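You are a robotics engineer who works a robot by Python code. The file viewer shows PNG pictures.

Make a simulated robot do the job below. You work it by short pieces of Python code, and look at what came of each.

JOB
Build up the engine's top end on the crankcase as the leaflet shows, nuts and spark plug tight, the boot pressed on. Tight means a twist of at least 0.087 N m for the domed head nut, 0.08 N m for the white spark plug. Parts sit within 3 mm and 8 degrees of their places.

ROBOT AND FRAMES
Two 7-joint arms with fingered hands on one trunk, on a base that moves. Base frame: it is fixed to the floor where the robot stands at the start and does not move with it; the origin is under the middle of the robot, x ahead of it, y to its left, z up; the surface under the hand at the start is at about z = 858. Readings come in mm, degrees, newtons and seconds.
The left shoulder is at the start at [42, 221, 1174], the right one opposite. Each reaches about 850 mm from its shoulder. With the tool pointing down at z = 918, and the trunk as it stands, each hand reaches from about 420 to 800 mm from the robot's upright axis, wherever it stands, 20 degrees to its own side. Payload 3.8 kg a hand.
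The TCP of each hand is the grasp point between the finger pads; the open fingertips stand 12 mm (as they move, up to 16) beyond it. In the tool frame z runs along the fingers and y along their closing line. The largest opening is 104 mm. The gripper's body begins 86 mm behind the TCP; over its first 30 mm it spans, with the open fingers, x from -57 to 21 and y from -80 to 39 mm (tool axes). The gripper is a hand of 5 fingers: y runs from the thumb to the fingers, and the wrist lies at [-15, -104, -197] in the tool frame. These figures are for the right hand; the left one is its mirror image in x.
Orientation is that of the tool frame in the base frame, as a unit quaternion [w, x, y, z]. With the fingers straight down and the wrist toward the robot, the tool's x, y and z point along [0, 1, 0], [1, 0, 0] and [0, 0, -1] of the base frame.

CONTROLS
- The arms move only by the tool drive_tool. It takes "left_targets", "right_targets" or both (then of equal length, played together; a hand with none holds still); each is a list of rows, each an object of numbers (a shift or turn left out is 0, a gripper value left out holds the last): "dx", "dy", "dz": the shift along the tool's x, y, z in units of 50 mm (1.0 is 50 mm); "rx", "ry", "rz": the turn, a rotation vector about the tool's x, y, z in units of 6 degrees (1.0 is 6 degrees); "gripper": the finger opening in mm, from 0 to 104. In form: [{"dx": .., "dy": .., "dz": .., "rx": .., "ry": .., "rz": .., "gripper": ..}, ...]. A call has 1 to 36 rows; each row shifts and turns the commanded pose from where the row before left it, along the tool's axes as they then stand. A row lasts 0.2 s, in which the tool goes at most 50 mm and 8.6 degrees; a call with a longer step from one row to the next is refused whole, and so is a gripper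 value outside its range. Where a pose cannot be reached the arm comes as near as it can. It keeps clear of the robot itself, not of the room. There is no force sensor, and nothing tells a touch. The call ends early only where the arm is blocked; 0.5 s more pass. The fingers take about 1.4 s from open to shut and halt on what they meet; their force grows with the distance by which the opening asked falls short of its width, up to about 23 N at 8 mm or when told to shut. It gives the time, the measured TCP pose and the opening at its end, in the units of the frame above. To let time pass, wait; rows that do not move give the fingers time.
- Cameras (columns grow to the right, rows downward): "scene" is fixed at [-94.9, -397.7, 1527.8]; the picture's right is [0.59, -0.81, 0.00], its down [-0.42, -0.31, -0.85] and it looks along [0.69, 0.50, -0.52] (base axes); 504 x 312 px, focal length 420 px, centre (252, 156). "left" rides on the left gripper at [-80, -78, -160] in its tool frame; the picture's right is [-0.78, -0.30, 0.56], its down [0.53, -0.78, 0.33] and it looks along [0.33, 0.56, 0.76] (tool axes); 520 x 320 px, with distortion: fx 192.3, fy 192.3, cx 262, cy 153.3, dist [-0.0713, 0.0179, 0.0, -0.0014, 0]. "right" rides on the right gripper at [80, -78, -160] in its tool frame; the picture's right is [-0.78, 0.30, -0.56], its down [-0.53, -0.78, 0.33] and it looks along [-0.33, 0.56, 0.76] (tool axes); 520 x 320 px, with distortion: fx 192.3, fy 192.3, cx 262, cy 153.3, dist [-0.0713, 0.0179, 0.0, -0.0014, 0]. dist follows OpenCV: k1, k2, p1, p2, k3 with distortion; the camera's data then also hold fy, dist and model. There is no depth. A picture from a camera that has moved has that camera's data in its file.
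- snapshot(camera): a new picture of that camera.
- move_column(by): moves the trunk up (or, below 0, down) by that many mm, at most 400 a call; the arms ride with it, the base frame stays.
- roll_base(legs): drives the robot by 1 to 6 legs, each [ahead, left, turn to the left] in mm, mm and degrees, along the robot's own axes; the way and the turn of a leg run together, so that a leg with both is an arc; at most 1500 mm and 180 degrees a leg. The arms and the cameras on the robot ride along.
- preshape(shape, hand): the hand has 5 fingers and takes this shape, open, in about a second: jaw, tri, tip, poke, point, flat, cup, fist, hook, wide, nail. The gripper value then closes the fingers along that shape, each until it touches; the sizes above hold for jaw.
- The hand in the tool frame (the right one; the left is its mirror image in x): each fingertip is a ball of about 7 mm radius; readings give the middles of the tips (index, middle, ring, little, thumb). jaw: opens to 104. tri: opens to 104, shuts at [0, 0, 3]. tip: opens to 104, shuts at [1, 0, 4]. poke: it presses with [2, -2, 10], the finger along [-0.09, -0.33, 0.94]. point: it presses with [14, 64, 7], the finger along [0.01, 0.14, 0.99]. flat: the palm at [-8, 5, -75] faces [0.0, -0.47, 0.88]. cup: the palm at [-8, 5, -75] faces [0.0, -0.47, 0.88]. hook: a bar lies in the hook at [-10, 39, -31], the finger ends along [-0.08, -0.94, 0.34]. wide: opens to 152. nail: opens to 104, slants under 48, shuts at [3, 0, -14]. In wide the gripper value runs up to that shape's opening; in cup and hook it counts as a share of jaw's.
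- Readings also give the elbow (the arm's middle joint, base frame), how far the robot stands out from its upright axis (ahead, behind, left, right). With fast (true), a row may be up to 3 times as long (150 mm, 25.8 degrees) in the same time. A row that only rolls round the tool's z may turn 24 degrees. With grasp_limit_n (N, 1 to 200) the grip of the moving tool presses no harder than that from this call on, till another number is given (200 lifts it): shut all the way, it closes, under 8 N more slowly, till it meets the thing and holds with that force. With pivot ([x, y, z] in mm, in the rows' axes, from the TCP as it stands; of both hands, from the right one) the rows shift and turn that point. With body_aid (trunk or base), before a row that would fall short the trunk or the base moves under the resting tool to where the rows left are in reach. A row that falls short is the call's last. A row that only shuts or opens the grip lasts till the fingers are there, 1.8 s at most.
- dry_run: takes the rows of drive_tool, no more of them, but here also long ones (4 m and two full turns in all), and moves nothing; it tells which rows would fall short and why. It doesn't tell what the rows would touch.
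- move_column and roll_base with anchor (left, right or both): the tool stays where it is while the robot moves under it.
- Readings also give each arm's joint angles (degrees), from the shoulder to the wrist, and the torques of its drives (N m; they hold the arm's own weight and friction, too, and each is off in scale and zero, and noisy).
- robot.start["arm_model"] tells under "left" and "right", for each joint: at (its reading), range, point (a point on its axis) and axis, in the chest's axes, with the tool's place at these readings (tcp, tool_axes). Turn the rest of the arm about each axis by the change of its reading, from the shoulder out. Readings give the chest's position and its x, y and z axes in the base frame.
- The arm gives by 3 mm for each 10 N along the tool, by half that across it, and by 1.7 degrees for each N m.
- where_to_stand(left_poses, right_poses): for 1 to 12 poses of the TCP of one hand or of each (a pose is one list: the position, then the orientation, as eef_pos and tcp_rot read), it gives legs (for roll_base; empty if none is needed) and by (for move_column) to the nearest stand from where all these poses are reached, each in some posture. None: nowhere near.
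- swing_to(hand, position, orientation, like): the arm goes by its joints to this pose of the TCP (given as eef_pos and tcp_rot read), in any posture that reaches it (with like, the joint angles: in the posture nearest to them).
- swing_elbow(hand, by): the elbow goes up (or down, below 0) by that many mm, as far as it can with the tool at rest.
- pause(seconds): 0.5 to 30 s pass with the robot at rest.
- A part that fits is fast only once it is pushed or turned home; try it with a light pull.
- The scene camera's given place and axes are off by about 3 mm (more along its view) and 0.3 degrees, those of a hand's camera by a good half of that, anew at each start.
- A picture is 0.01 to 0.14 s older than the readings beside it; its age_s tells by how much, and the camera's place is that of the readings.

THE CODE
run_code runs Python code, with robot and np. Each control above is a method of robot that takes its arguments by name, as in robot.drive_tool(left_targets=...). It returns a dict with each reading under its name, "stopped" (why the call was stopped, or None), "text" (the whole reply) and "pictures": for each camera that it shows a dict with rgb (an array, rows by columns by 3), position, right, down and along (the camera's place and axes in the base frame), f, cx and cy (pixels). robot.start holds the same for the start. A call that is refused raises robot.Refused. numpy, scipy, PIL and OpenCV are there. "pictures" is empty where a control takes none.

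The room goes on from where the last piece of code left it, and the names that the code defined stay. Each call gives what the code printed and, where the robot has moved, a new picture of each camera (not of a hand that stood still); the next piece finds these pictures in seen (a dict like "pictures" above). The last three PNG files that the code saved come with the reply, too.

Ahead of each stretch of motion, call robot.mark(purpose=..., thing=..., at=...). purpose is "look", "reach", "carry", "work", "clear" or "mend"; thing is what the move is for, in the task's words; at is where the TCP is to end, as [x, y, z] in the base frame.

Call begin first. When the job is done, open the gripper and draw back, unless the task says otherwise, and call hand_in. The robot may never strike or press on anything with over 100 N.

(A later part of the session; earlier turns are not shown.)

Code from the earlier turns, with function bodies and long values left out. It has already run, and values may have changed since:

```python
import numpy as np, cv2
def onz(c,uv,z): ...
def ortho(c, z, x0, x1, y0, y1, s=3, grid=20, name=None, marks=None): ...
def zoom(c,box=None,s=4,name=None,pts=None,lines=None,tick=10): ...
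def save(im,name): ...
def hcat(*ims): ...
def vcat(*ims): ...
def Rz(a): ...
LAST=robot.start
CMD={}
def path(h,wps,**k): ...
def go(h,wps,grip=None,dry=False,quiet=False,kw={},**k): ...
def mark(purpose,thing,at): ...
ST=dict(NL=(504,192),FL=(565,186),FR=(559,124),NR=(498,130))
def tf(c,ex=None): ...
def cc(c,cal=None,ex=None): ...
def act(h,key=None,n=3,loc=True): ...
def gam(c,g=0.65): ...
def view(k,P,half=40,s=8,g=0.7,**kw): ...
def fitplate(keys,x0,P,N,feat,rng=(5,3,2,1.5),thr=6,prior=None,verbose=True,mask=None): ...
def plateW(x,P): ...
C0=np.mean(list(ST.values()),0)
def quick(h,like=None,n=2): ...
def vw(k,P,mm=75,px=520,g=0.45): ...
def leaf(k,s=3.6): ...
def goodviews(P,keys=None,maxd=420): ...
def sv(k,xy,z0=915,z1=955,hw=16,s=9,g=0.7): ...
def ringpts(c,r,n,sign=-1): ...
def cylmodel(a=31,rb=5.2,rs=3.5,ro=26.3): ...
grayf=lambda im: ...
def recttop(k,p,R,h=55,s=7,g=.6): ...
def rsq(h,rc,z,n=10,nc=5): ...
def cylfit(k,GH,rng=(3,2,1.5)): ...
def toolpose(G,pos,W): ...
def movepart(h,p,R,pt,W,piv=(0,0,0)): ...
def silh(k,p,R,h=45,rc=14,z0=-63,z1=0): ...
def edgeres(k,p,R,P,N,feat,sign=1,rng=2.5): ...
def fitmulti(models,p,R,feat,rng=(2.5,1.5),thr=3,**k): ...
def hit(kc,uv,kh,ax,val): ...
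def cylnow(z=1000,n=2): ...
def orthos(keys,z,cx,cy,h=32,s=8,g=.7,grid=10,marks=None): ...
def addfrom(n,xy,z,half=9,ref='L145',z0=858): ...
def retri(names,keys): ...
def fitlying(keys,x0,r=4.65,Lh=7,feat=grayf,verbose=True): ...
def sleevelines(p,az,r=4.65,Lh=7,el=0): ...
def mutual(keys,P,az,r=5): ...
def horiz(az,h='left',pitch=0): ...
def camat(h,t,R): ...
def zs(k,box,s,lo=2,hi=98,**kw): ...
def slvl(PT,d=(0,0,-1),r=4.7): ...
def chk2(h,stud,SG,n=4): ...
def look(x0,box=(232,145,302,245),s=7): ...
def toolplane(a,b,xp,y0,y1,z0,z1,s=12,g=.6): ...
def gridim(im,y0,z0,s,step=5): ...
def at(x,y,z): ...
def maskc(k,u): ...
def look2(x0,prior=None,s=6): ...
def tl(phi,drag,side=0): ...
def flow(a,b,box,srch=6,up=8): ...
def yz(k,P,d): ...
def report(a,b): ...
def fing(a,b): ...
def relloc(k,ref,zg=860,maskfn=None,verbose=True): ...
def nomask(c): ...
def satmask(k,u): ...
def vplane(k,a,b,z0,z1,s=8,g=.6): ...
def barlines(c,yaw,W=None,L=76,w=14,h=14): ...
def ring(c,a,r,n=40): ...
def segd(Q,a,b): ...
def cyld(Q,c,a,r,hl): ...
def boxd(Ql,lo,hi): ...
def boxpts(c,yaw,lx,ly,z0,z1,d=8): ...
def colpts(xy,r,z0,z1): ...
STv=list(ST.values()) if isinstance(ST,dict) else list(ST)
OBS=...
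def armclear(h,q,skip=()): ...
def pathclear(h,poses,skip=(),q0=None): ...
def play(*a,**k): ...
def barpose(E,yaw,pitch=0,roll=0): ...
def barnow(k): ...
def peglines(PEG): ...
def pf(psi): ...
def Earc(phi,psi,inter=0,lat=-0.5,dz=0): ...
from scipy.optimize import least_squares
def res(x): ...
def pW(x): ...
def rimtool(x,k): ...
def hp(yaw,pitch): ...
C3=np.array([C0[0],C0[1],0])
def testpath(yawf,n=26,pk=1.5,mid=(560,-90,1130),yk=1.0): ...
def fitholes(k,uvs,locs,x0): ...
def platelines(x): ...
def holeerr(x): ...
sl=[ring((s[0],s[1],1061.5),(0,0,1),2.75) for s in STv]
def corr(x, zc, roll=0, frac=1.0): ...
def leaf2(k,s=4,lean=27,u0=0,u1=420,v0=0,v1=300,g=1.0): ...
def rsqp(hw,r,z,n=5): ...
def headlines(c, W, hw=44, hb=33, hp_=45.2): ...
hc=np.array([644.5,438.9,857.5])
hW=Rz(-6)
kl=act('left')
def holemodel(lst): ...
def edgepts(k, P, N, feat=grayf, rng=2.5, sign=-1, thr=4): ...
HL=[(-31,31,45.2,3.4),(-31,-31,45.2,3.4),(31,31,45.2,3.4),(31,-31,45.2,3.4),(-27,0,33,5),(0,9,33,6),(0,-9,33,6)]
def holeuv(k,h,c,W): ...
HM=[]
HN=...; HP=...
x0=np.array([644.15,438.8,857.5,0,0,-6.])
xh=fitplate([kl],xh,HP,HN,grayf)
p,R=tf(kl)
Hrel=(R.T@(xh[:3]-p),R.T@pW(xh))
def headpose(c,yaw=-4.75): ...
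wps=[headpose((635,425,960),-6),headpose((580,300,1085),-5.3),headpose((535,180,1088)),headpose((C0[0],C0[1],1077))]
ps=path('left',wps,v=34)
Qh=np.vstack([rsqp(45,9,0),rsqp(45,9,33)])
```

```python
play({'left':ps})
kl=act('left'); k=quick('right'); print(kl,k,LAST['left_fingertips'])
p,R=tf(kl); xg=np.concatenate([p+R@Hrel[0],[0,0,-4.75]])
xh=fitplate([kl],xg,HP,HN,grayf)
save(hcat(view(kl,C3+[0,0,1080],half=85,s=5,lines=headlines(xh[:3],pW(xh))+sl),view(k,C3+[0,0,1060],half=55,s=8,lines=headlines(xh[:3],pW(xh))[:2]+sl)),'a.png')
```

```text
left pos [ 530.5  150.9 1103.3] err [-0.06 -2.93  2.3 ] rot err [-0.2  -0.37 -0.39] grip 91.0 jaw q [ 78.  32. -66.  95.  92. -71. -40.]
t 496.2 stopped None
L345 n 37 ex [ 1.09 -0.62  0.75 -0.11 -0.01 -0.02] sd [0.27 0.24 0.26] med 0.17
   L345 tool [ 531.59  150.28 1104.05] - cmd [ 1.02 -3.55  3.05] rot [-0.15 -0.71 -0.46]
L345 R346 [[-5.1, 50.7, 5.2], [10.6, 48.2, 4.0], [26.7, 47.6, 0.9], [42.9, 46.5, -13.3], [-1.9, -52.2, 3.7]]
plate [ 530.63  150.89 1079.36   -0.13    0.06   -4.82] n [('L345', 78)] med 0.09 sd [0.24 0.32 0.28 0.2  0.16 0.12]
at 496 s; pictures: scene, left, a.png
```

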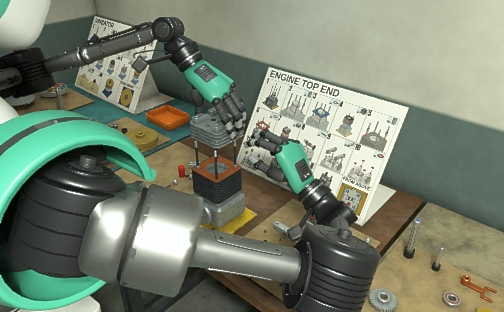

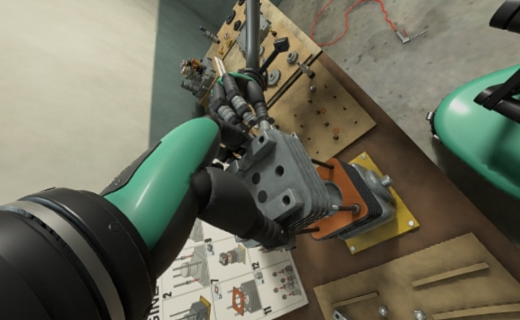

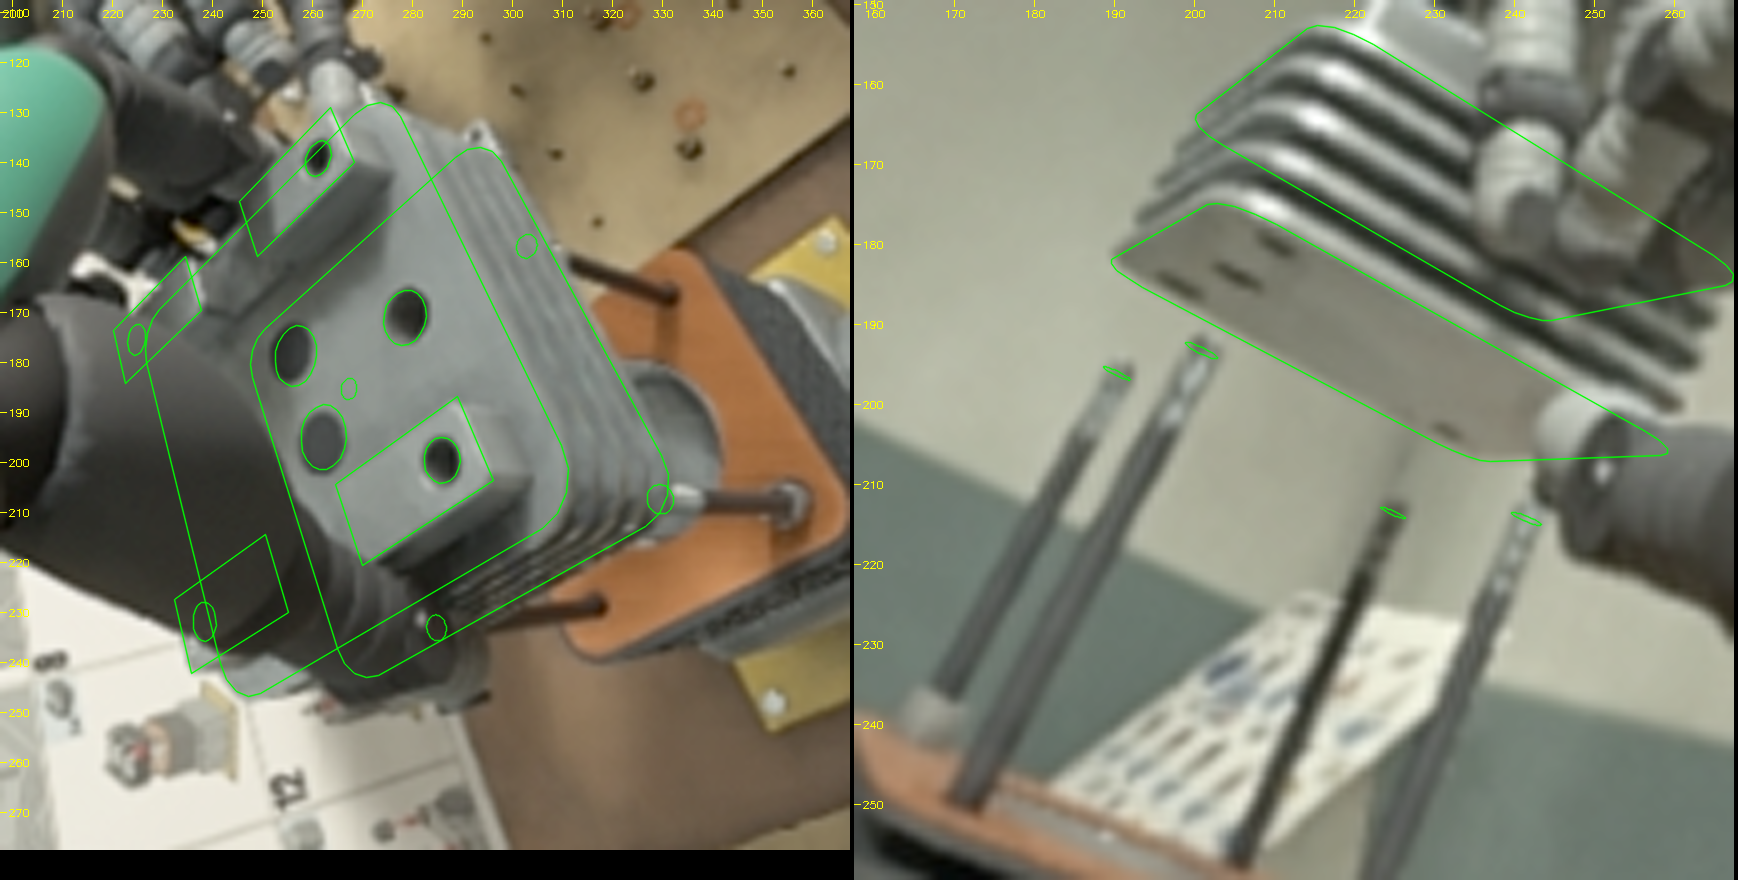

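```python
def corrL(x,zc,h='left',yaw=-4.75):
    p,R=CMD[h]; W=pW(x); D=Rz(yaw)@W.T
    return np.array([C0[0],C0[1],zc])+D@(p-x[:3]),D@R
pp,RR=corrL(xh,1066.5)
go('left',[(pp,RR)],v=6)
kl=act('left'); k=quick('right'); print(kl,k,LAST['left_fingertips'])
xh=fitplate([kl],np.array([C0[0],C0[1],1066.5,0,0,-4.75]),HP,HN,grayf)
def under(x): return [plateW(x,ring((a,b,0),(0,0,1),r)) for a,b,r in ((-31,31,5.2),(31,-31,5.2),(31,31,3.5),(-31,-31,3.5))]
save(hcat(view(kl,C3+[0,0,1070],half=85,s=5,lines=headlines(xh[:3],pW(xh))+sl),view(k,C3+[0,0,1060],half=45,s=11,lines=under(xh)+sl)),'a.png')
save(view(k,C3+[0,0,1060],half=45,s=12),'b.png')
```

```text
left pos [ 530.4  158.2 1088.6] err [ 0.59 -1.75  0.46] rot err [-0.27 -0.41  0.01] grip 91.0 jaw q [ 77.  33. -66.  96.  91. -70. -41.]
t 497.8 stopped None
L347 n 32 ex [ 0.89 -0.22  1.21 -0.1  -0.04 -0.08] sd [0.27 0.24 0.27] med 0.16
   L347 tool [ 531.29  157.98 1089.81] - cmd [ 1.48 -1.97  1.67] rot [-0.27 -0.6  -0.03]
L347 R348 [[-6.1, 50.6, 4.1], [10.6, 48.2, 4.0], [26.7, 47.6, 0.9], [42.9, 46.5, -13.3], [-1.1, -51.7, 3.6]]
plate [ 530.47  158.74 1065.1    -0.06    0.02   -4.48] n [('L347', 78)] med 0.09 sd [0.25 0.32 0.29 0.2  0.16 0.13]
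at 498 s; pictures: scene, left, a.png, b.png
```

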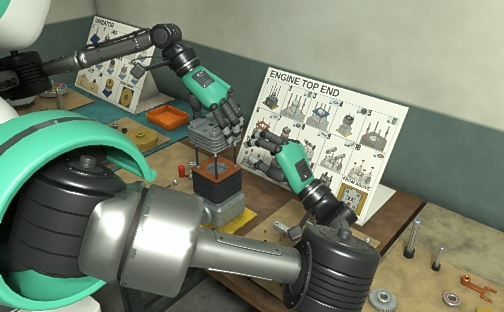

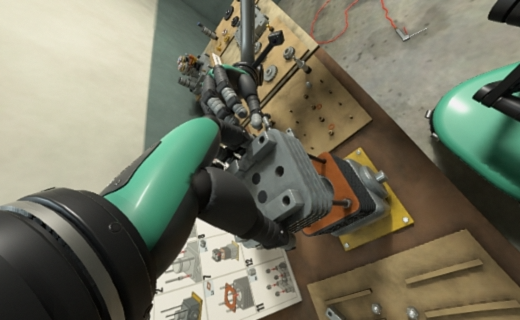

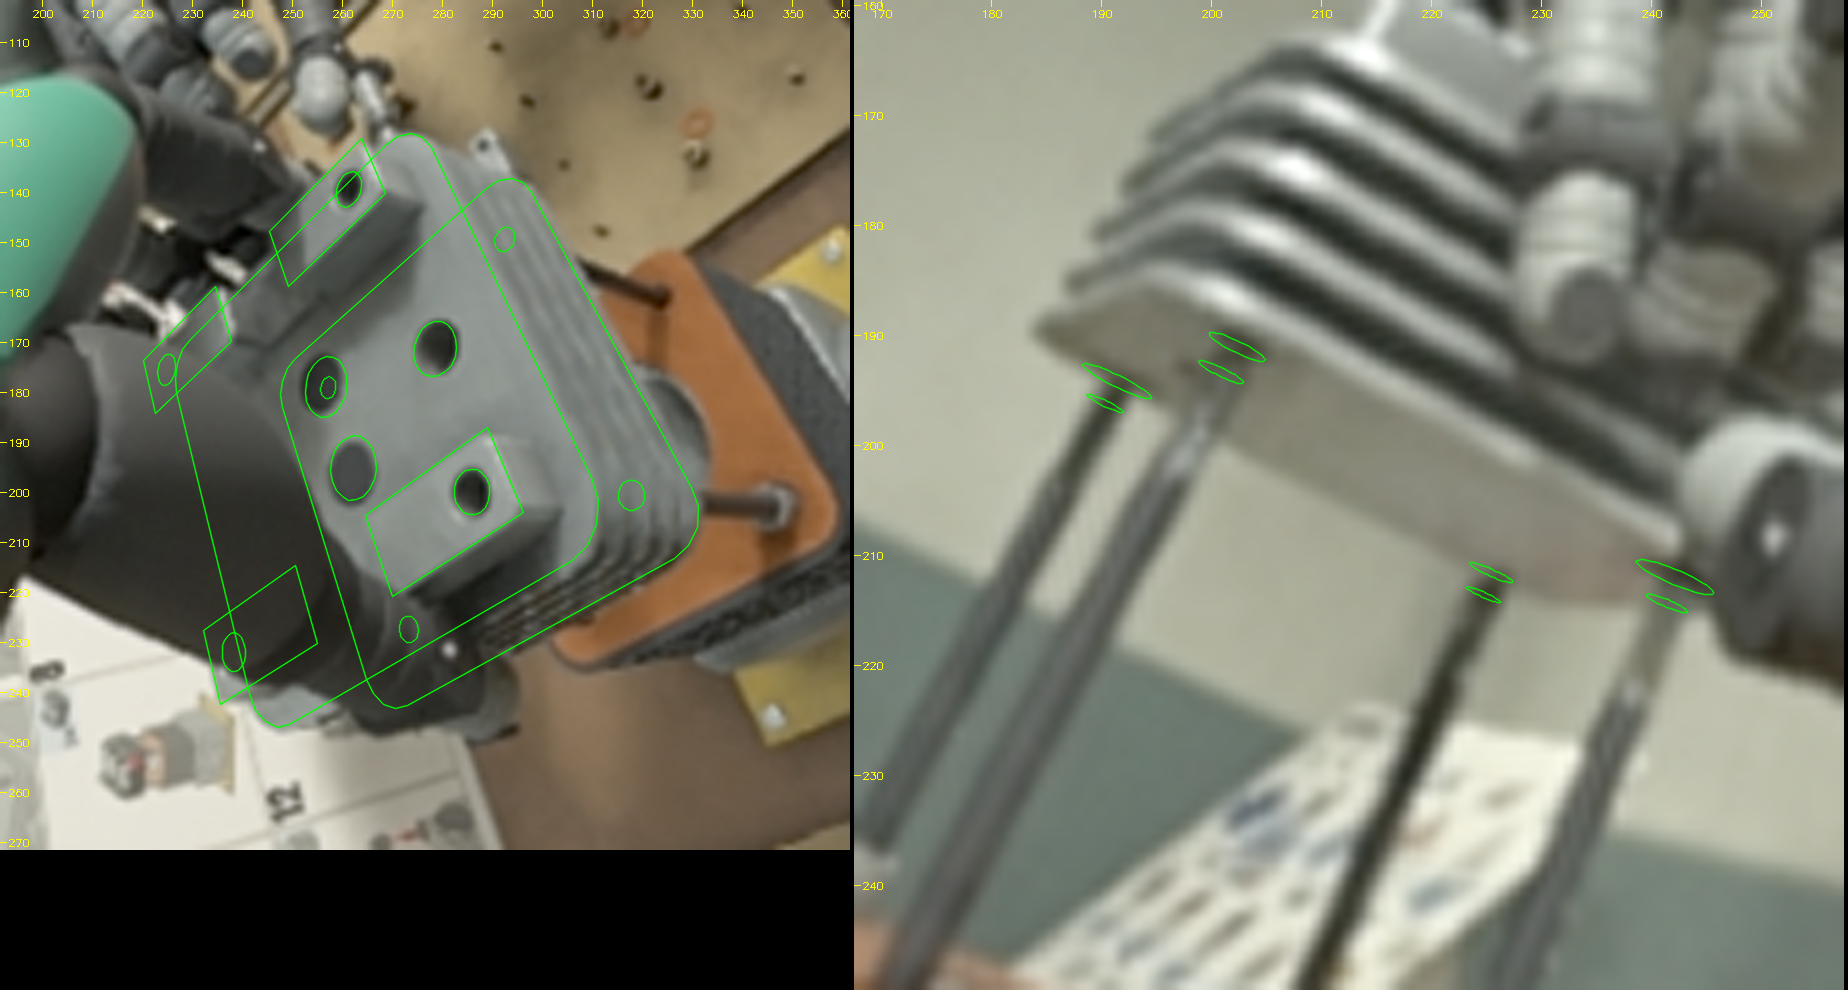

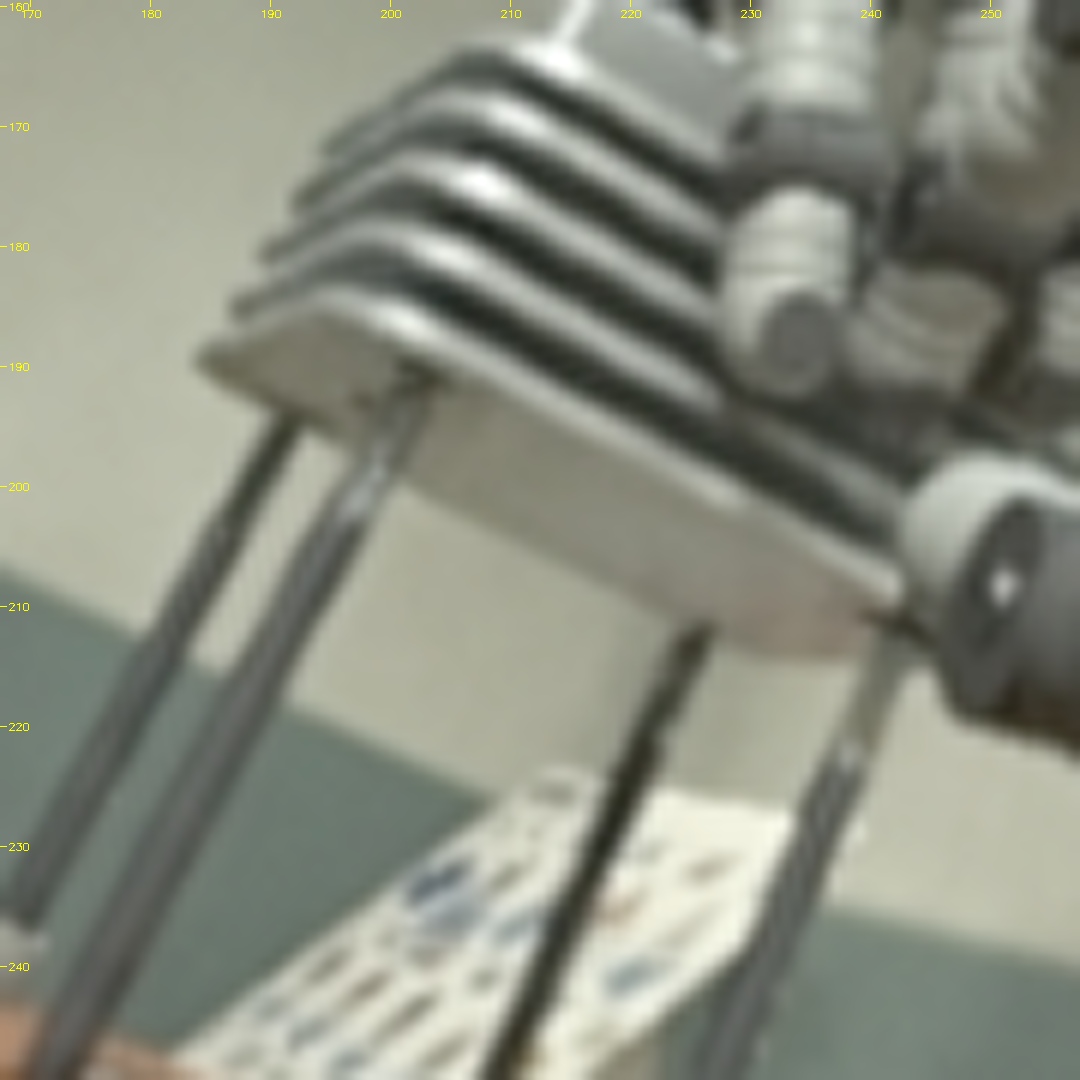

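```python
SL=[]
for s in STv:
    o=np.array(cc(kl)['position'])[:2]; d=np.array(s[:2])-o; nn=np.array([-d[1],d[0]])/np.linalg.norm(d)
    for sg in (1,-1): SL.append(np.array([[*(np.array(s[:2])+sg*2.75*nn),z] for z in (992,1060)]))
    SL.append(ring((s[0],s[1],991.6),(0,0,1),3.6))
SL+=[ring((ST['NL'][0],ST['NL'][1],999),(0,0,1),4.7)]
save(zoom(gam(kl,0.55),(295,140,375,245),s=10,lines=SL+platelines(np.array([529.1,156.9,991.9,0,0,-4.85]))[:2]),'a.png')
```

```text
at 498 s; pictures: a.png
```

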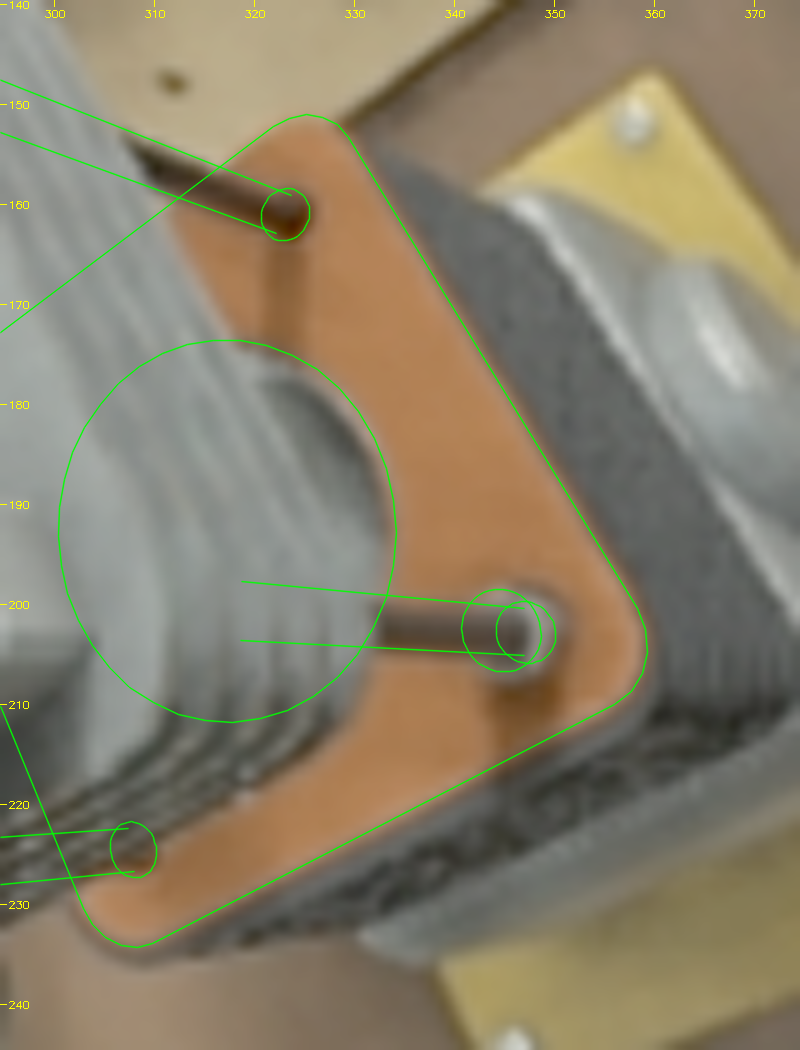

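```python
pp,RR=corrL(xh,1064); pp=pp+[0.1,0.3,0]
ps=[(pp+[0,0,-d],RR) for d in (0,1.5,3,5,7)]
mark('carry','cylinder head onto the studs',pp+[0,0,-72])
play({'left':ps})
kl=act('left'); k=quick('right'); print(kl,k,LAST['left_fingertips'])
xh=fitplate([kl],np.array([C0[0],C0[1],1058,0,0,-4.75]),HP,HN,grayf)
p,R=tf(kl); print('in hand',R.T@(xh[:3]-p))
save(view(k,C3+[0,0,1060],half=45,s=11,lines=sl),'a.png')
```

```text
left pos [ 528.7  157.4 1081.4] err [-0.66 -1.14  1.36] rot err [-0.39 -0.27 -0.19] grip 90.5 jaw q [ 76.  33. -66.  96.  91. -70. -41.]
t 499.1 stopped None
L349 n 32 ex [ 1.65 -0.57  0.37 -0.08 -0.01 -0.13] sd [0.25 0.24 0.26] med 0.15
   L349 tool [ 530.35  156.83 1081.77] - cmd [ 0.99 -1.71  1.73] rot [-0.35 -0.42 -0.3 ]
L349 R350 [[-5.8, 50.1, 4.6], [10.9, 48.8, 4.0], [27.8, 47.6, 0.4], [42.9, 46.5, -13.3], [-1.1, -51.7, 3.6]]
plate [ 529.73  157.61 1056.86    0.07   -0.22   -4.99] n [('L349', 78)] med 0.10 sd [0.25 0.32 0.29 0.2  0.16 0.12]
in hand [-5.94 -0.6  24.2 ]
at 499 s; pictures: scene, left, a.png
```

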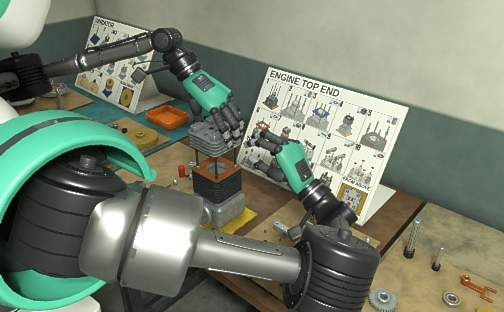

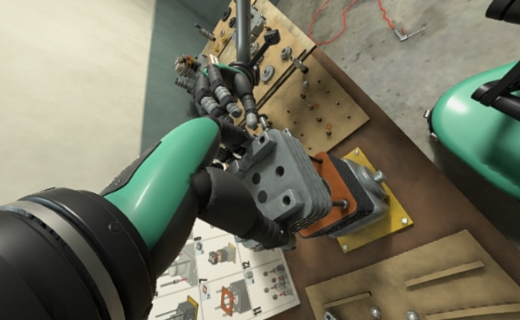

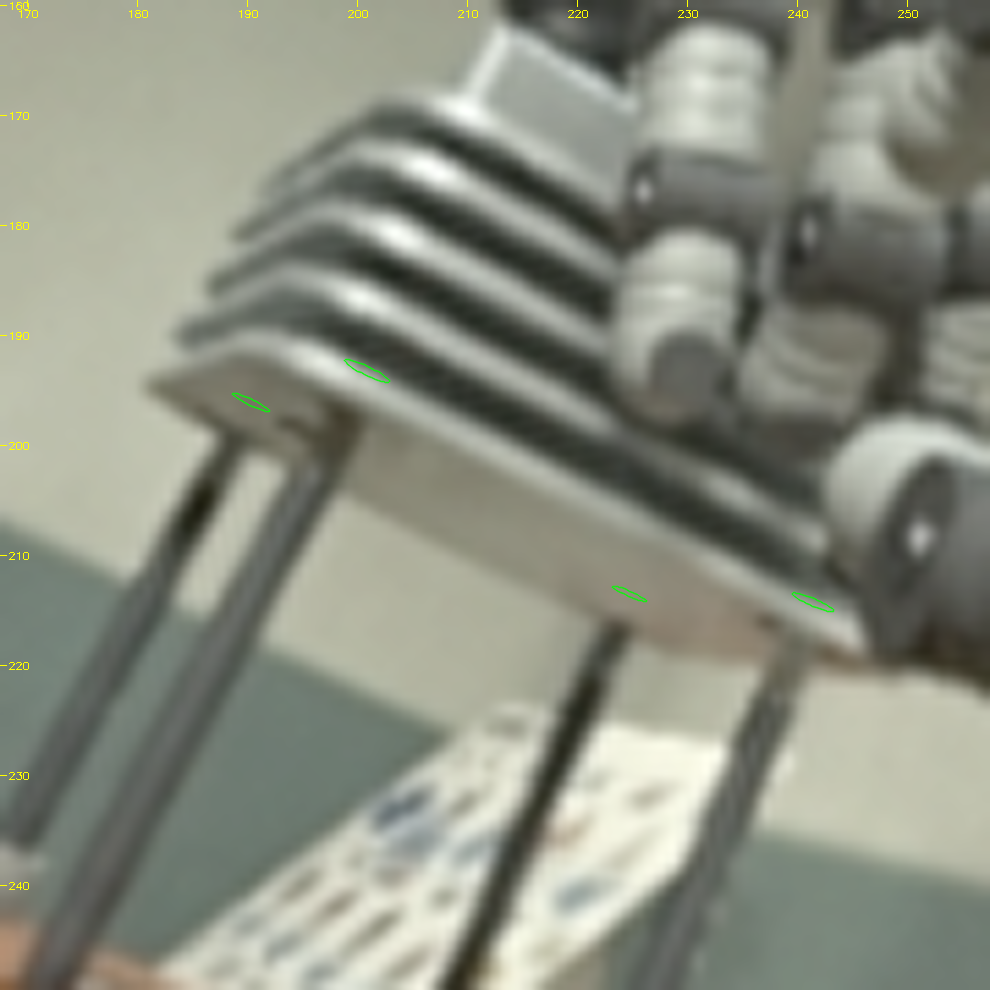

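```python
p0,R0=CMD['left']; p0=p0+[0,-0.3,0]
ps=[(p0+[0,0,-d],R0) for d in (2,4.5,8,13,20,28,36,43,49,53,55)]
play({'left':ps})
kl=act('left'); k=quick('right'); print(kl,k,LAST['left_fingertips'])
p,R=tf(kl)
xh=fitplate([kl],np.array([C0[0],C0[1],p[2]-24.9,0,0,-4.75]),HP[32:],HN[32:],grayf)
print('in hand',R.T@(xh[:3]-p), LAST['left_joint torques'])
save(hcat(view(kl,C3+[0,0,1020],half=85,s=5,lines=headlines(xh[:3],pW(xh))+sl),view(k,C3+[0,0,1015],half=50,s=9,lines=sl)),'a.png')
```

```text
left pos [ 528.8  155.8 1025.1] err [-0.56 -2.44  0.06] rot err [-0.38 -0.27 -0.3 ] grip 90.9 jaw q [ 70.  33. -68.  96.  88. -65. -44.]
t 501.6 stopped None
L351 n 25 ex [ 1.32 -0.38  1.04 -0.02 -0.04 -0.12] sd [0.19 0.2  0.25] med 0.20
   L351 tool [ 530.12  155.42 1026.14] - cmd [ 0.76 -2.82  1.1 ] rot [-0.28 -0.47 -0.3 ]
L351 R352 [[-5.9, 51.7, 4.6], [10.9, 48.8, 4.0], [27.6, 48.2, 0.6], [42.9, 46.5, -13.3], [-1.1, -51.7, 3.6]]
plate [ 529.72  156.05 1000.81    0.05   -0.05   -4.8 ] n [('L351', 46)] med 0.10 sd [0.78 0.58 0.64 0.49 0.55 0.37]
in hand [-5.82 -0.45 24.66] [16.42, -1.04, 10.77, 3.38, 0.67, 1.6, 0.12]
at 502 s; pictures: scene, left, a.png
```

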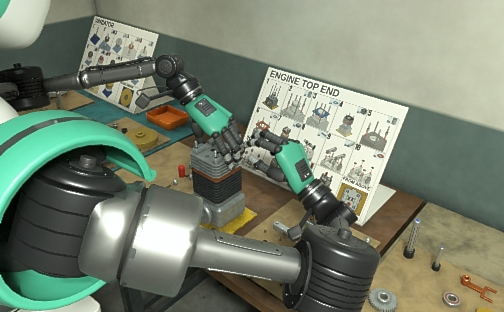

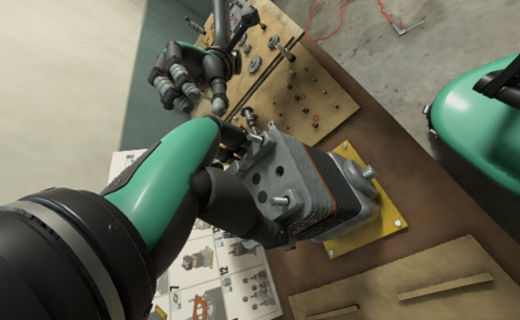

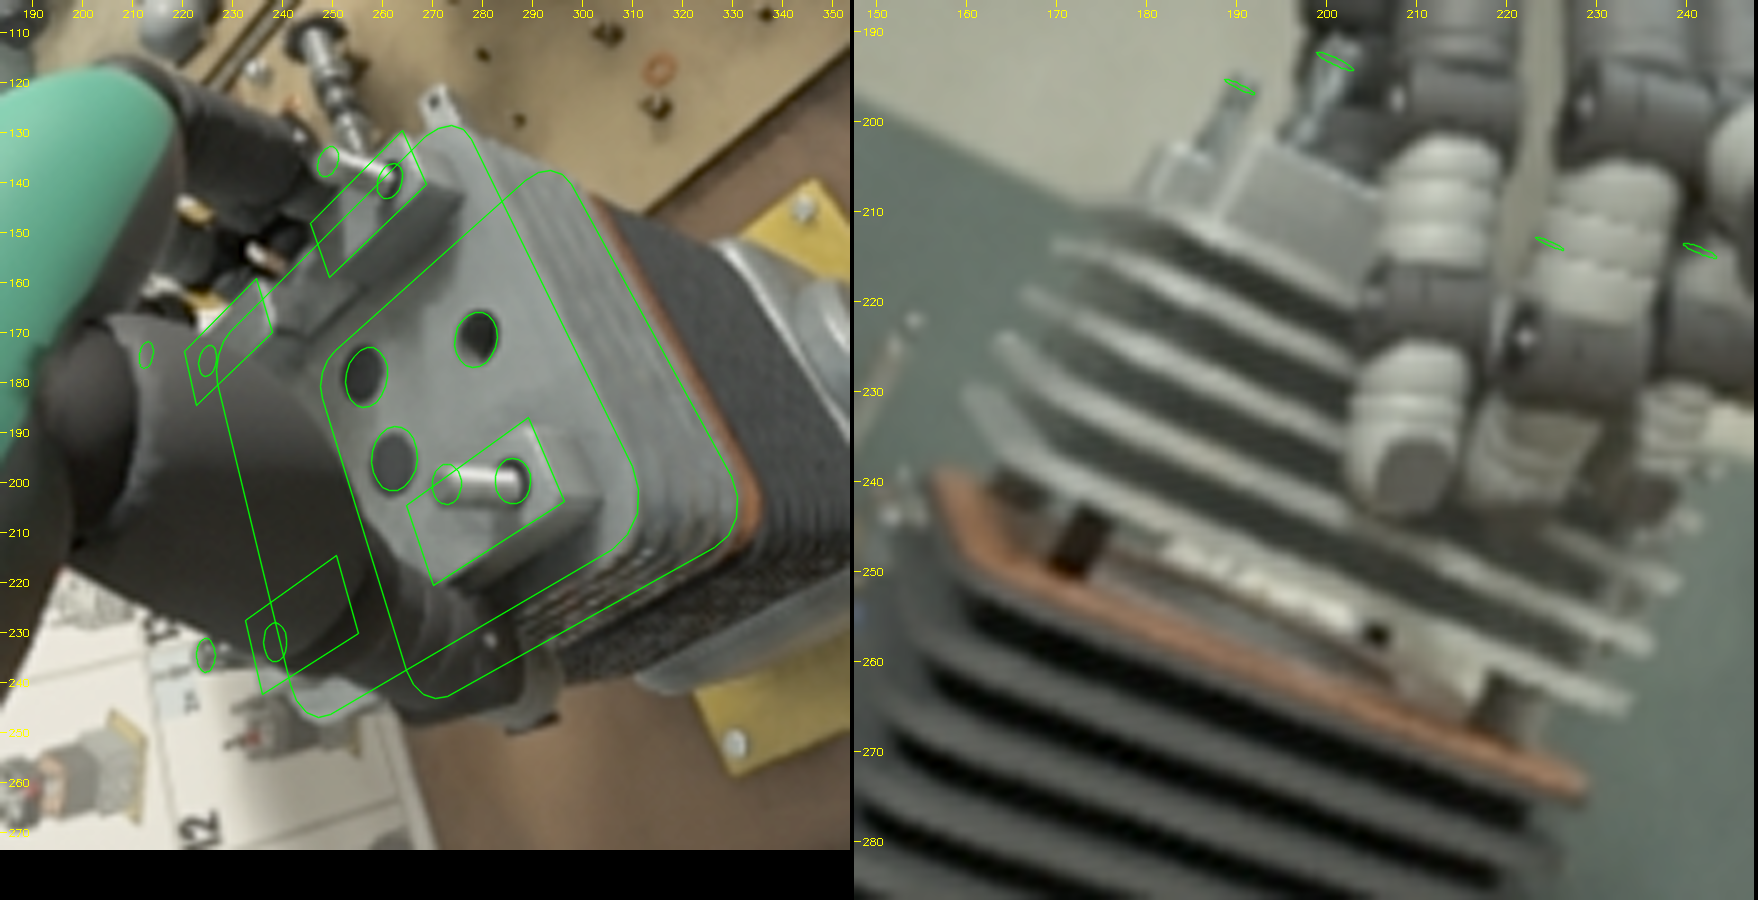

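```python
p0,R0=CMD['left']; p0=p0+[0.1,1.2,0]
ps=[(p0+[0,0,-d],R0) for d in (0,1,2.5,4,6,8.5,11)]
play({'left':ps})
kl=act('left'); k=quick('right'); print(kl,k,LAST['left_fingertips'])
p,R=tf(kl)
xh=fitplate([kl],np.array([C0[0],C0[1],p[2]-24.9,0,0,-4.75]),HP[32:],HN[32:],grayf)
print('in hand',R.T@(xh[:3]-p), LAST['left_joint torques'])
save(hcat(view(kl,C3+[0,0,1010],half=85,s=5,lines=headlines(xh[:3],pW(xh))+sl),view(k,C3+[0,0,1015],half=50,s=9,lines=sl)),'a.png')
```

```text
left pos [ 529.8  157.6 1023.1] err [ 0.34 -1.84  9.06] rot err [-1.66 -0.45 -0.2 ] grip 88.7 jaw q [ 70.  34. -68.  96.  88. -63. -45.]
t 503.8 stopped None
L353 n 26 ex [ 1.02 -0.37  0.09 -0.05 -0.01  0.01] sd [0.19 0.2  0.24] med 0.20
   L353 tool [ 530.82  157.23 1023.19] - cmd [ 1.36 -2.21  9.15] rot [-1.15 -0.91 -0.25]
L353 R354 [[-6.4, 46.6, 4.8], [11.1, 46.8, 4.1], [27.2, 44.6, -0.5], [42.2, 44.8, -13.8], [-0.4, -46.9, 5.2]]
plate [530.35 156.39 991.55   0.2    0.49  -5.27] n [('L353', 47)] med 0.12 sd [0.93 0.69 0.8  0.58 0.61 0.38]
in hand [-7.38  0.6  30.78] [11.07, -0.14, 5.24, 2.4, 0.11, 0.31, 0.3]
at 505 s; pictures: scene, left, a.png
```

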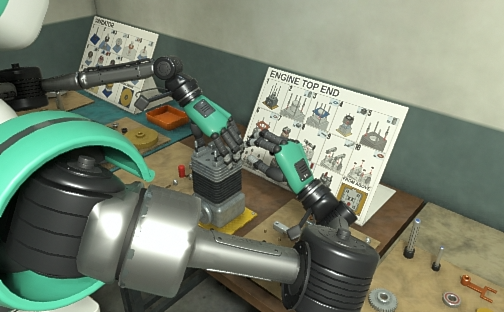

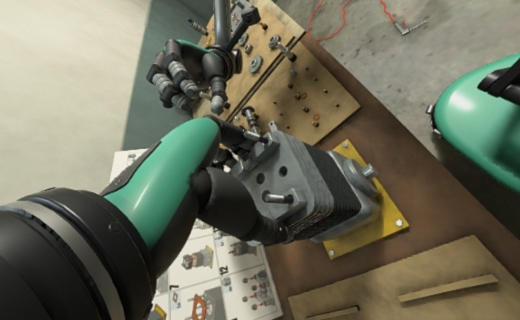

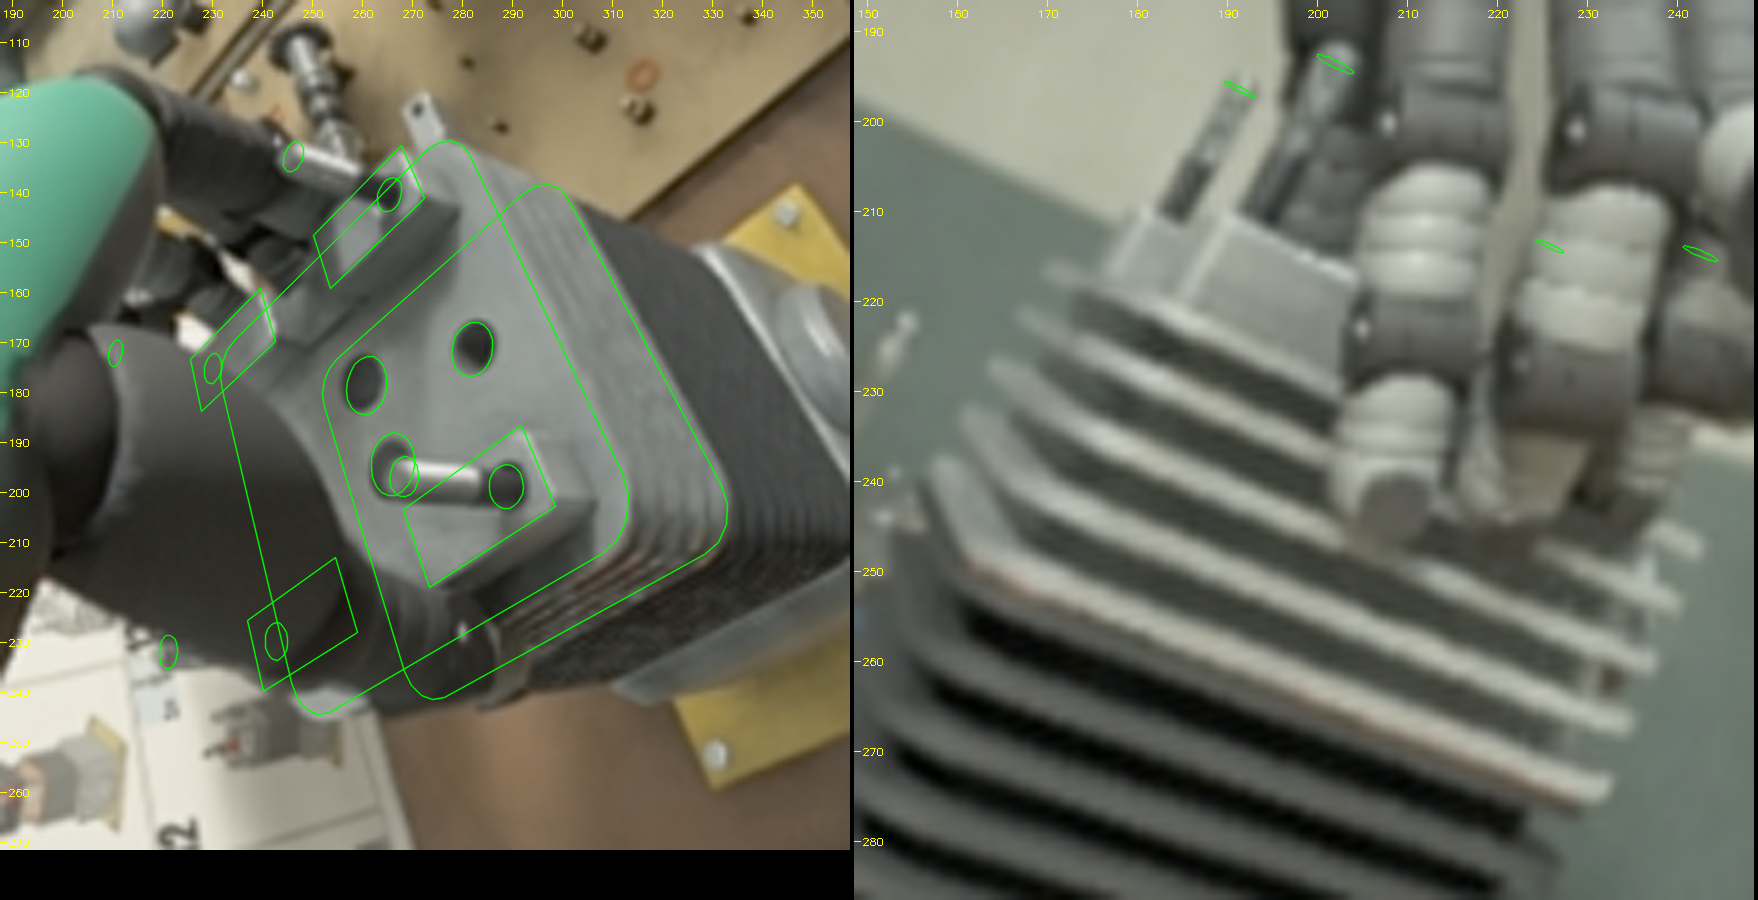

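```python
save(vcat(*[ortho(gam(kk,0.7),882,565,630,-165,-35,s=9,grid=10) for kk in ('R329','R309')]),'a.png')
save(hcat(view('R320',(597,-98,880),half=65,s=7),view('R325',(597,-98,880),half=55,s=8)),'b.png')
save(hcat(view('L342',hc+hW@np.array([0,31,38]),half=25,s=14),view('L342',hc+hW@np.array([0,-31,38]),half=25,s=14),view('L218',hc+hW@np.array([0,31,38]),half=20,s=14)),'c.png')
```

```text
at 505 s; pictures: a.png, b.png, c.png
```

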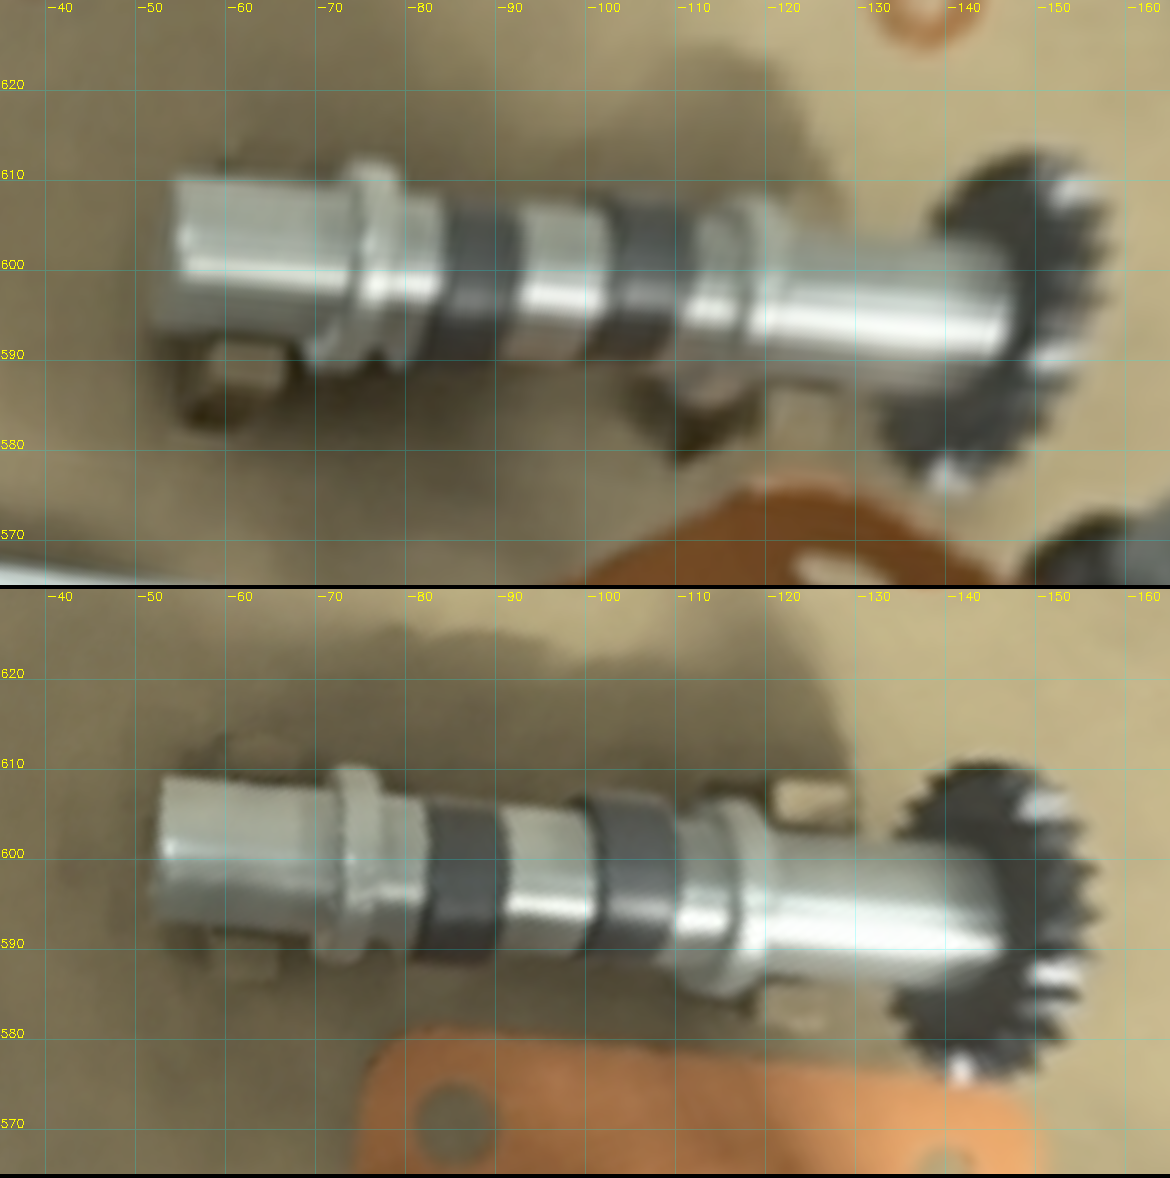

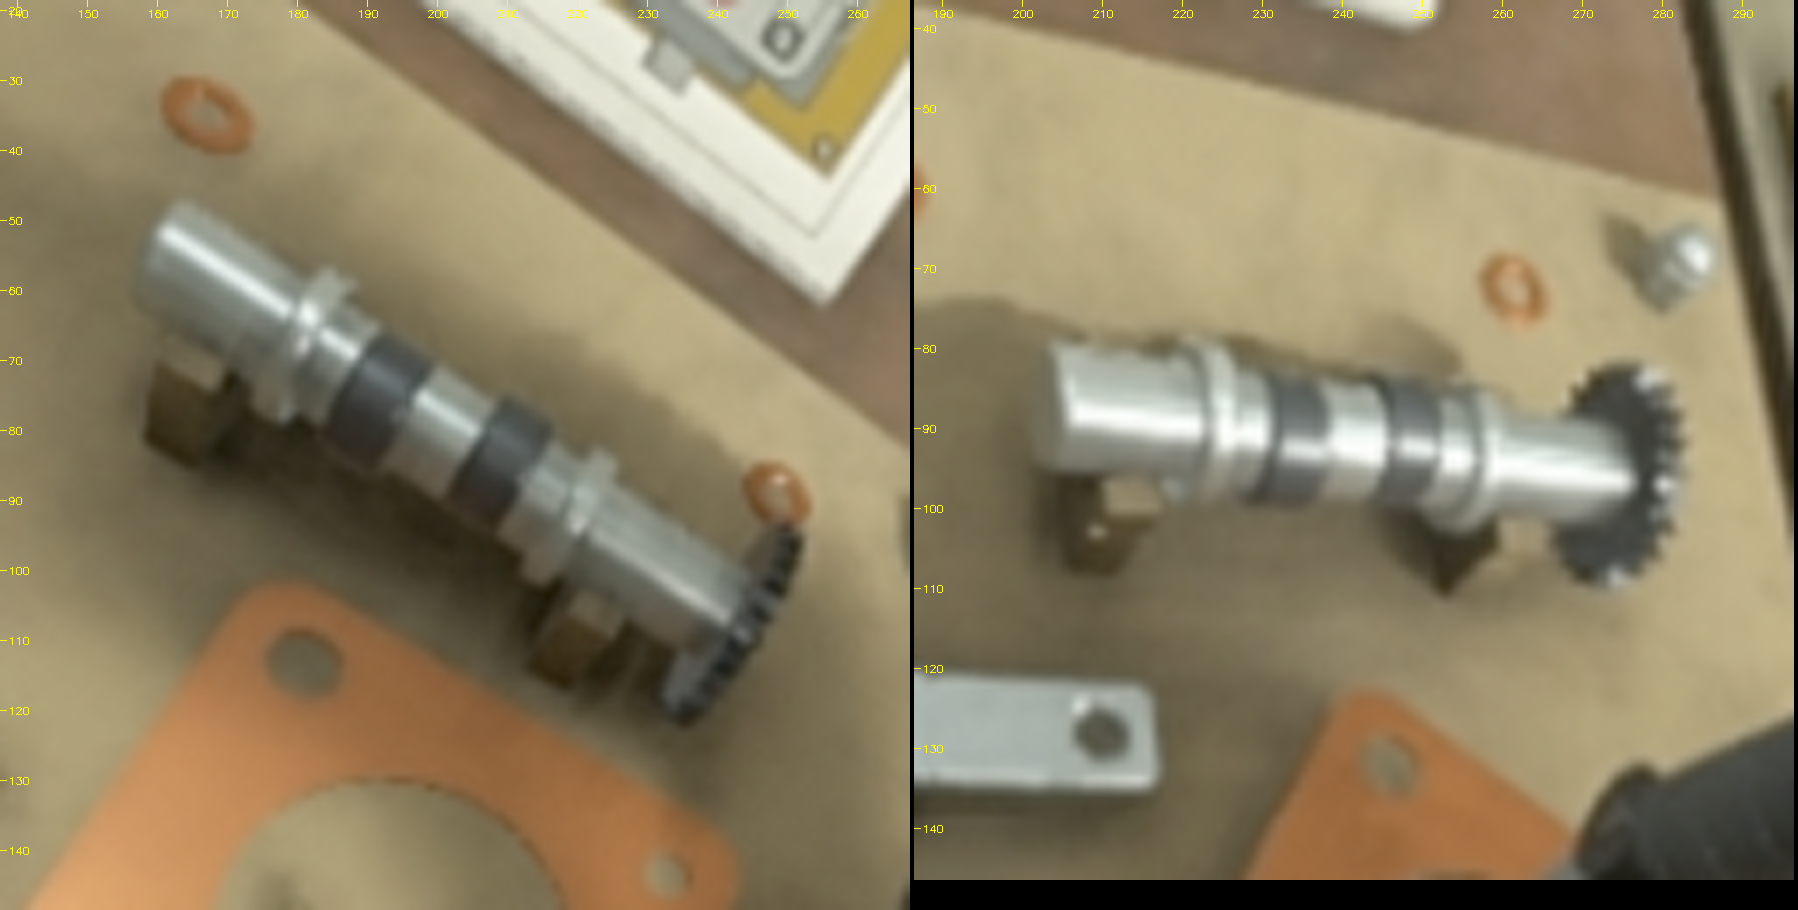

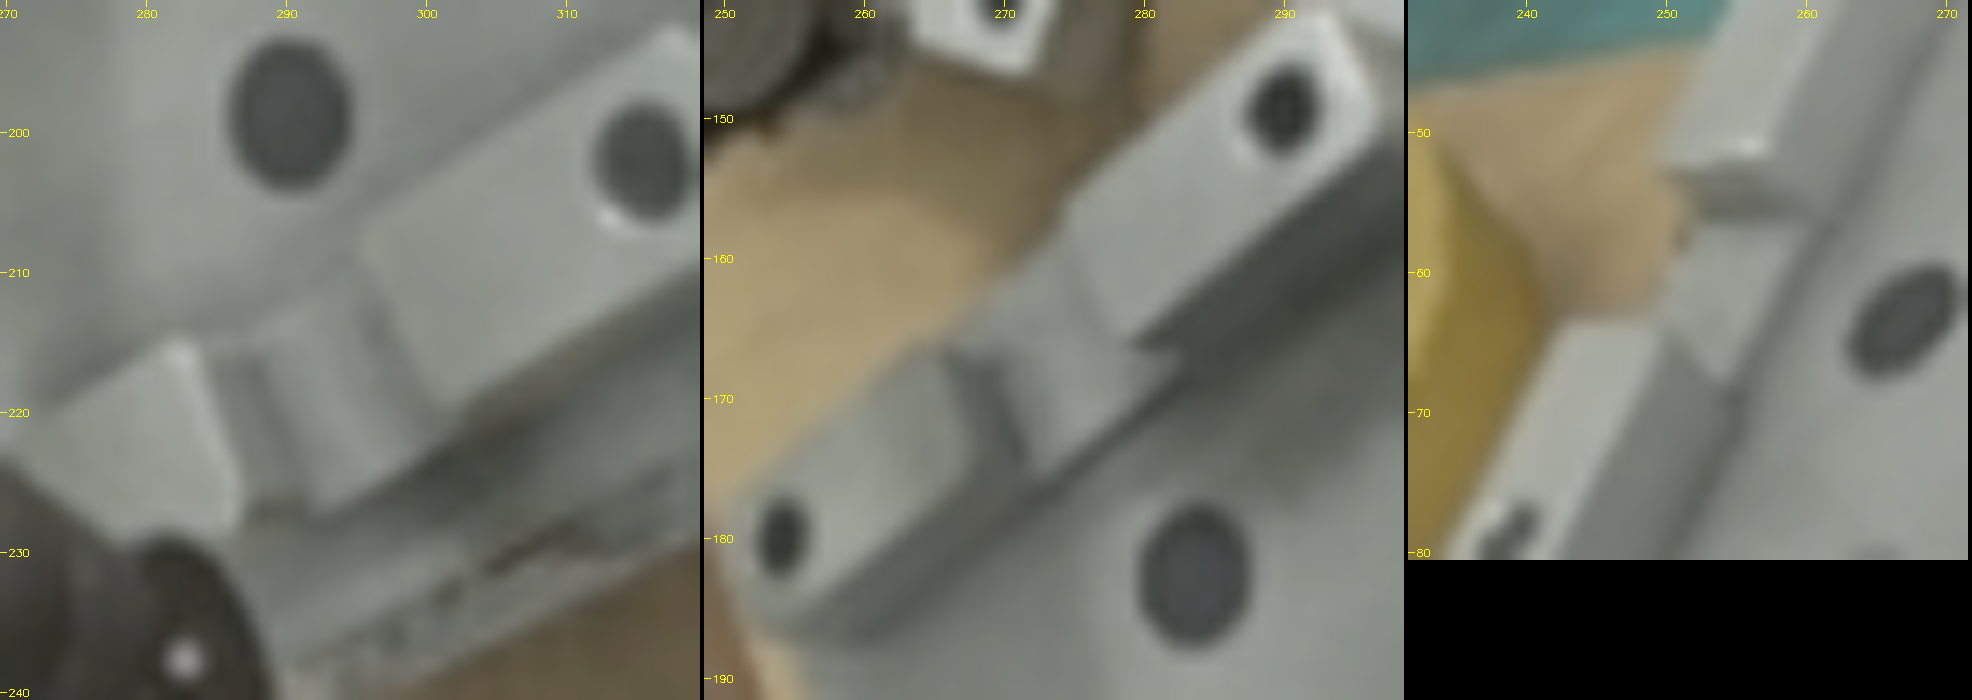

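```python
def camlines(k,c,W):
    # W columns: x across, y along (toward the plain end), z up
    o=np.array(cc(k)['position']); a=W[:,1]; L=[]
    for s0,s1,r in ((41,23,8.1),(23,19,10.6),(19,-19,8.1),(-19,-23,10.6),(-23,-48,8.1),(-48,-52,17.5)):
        d=c-o; d-=a*(d@a); n=np.cross(a,d); n/=np.linalg.norm(n)
        for sg in (1,-1): L.append(np.array([c+a*s0+sg*r*n,c+a*s1+sg*r*n]))
    for s,r in ((41,8.1),(23,10.6),(-19,10.6),(-48,17.5)): L.append(ring(c+a*s,a,r))
    return L
camc=np.array([597.6,-94.3,880.]); camW=Rz(-4.8)
save(hcat(*[view(kk,camc,half=52,s=8,lines=camlines(kk,camc,camW)) for kk in ('R329','R309')]),'a.png')
save(hcat(*[view(kk,camc,half=60,s=7,lines=camlines(kk,camc,camW)) for kk in ('R320','R325')]),'b.png')
```

```text
at 505 s; pictures: a.png, b.png
```

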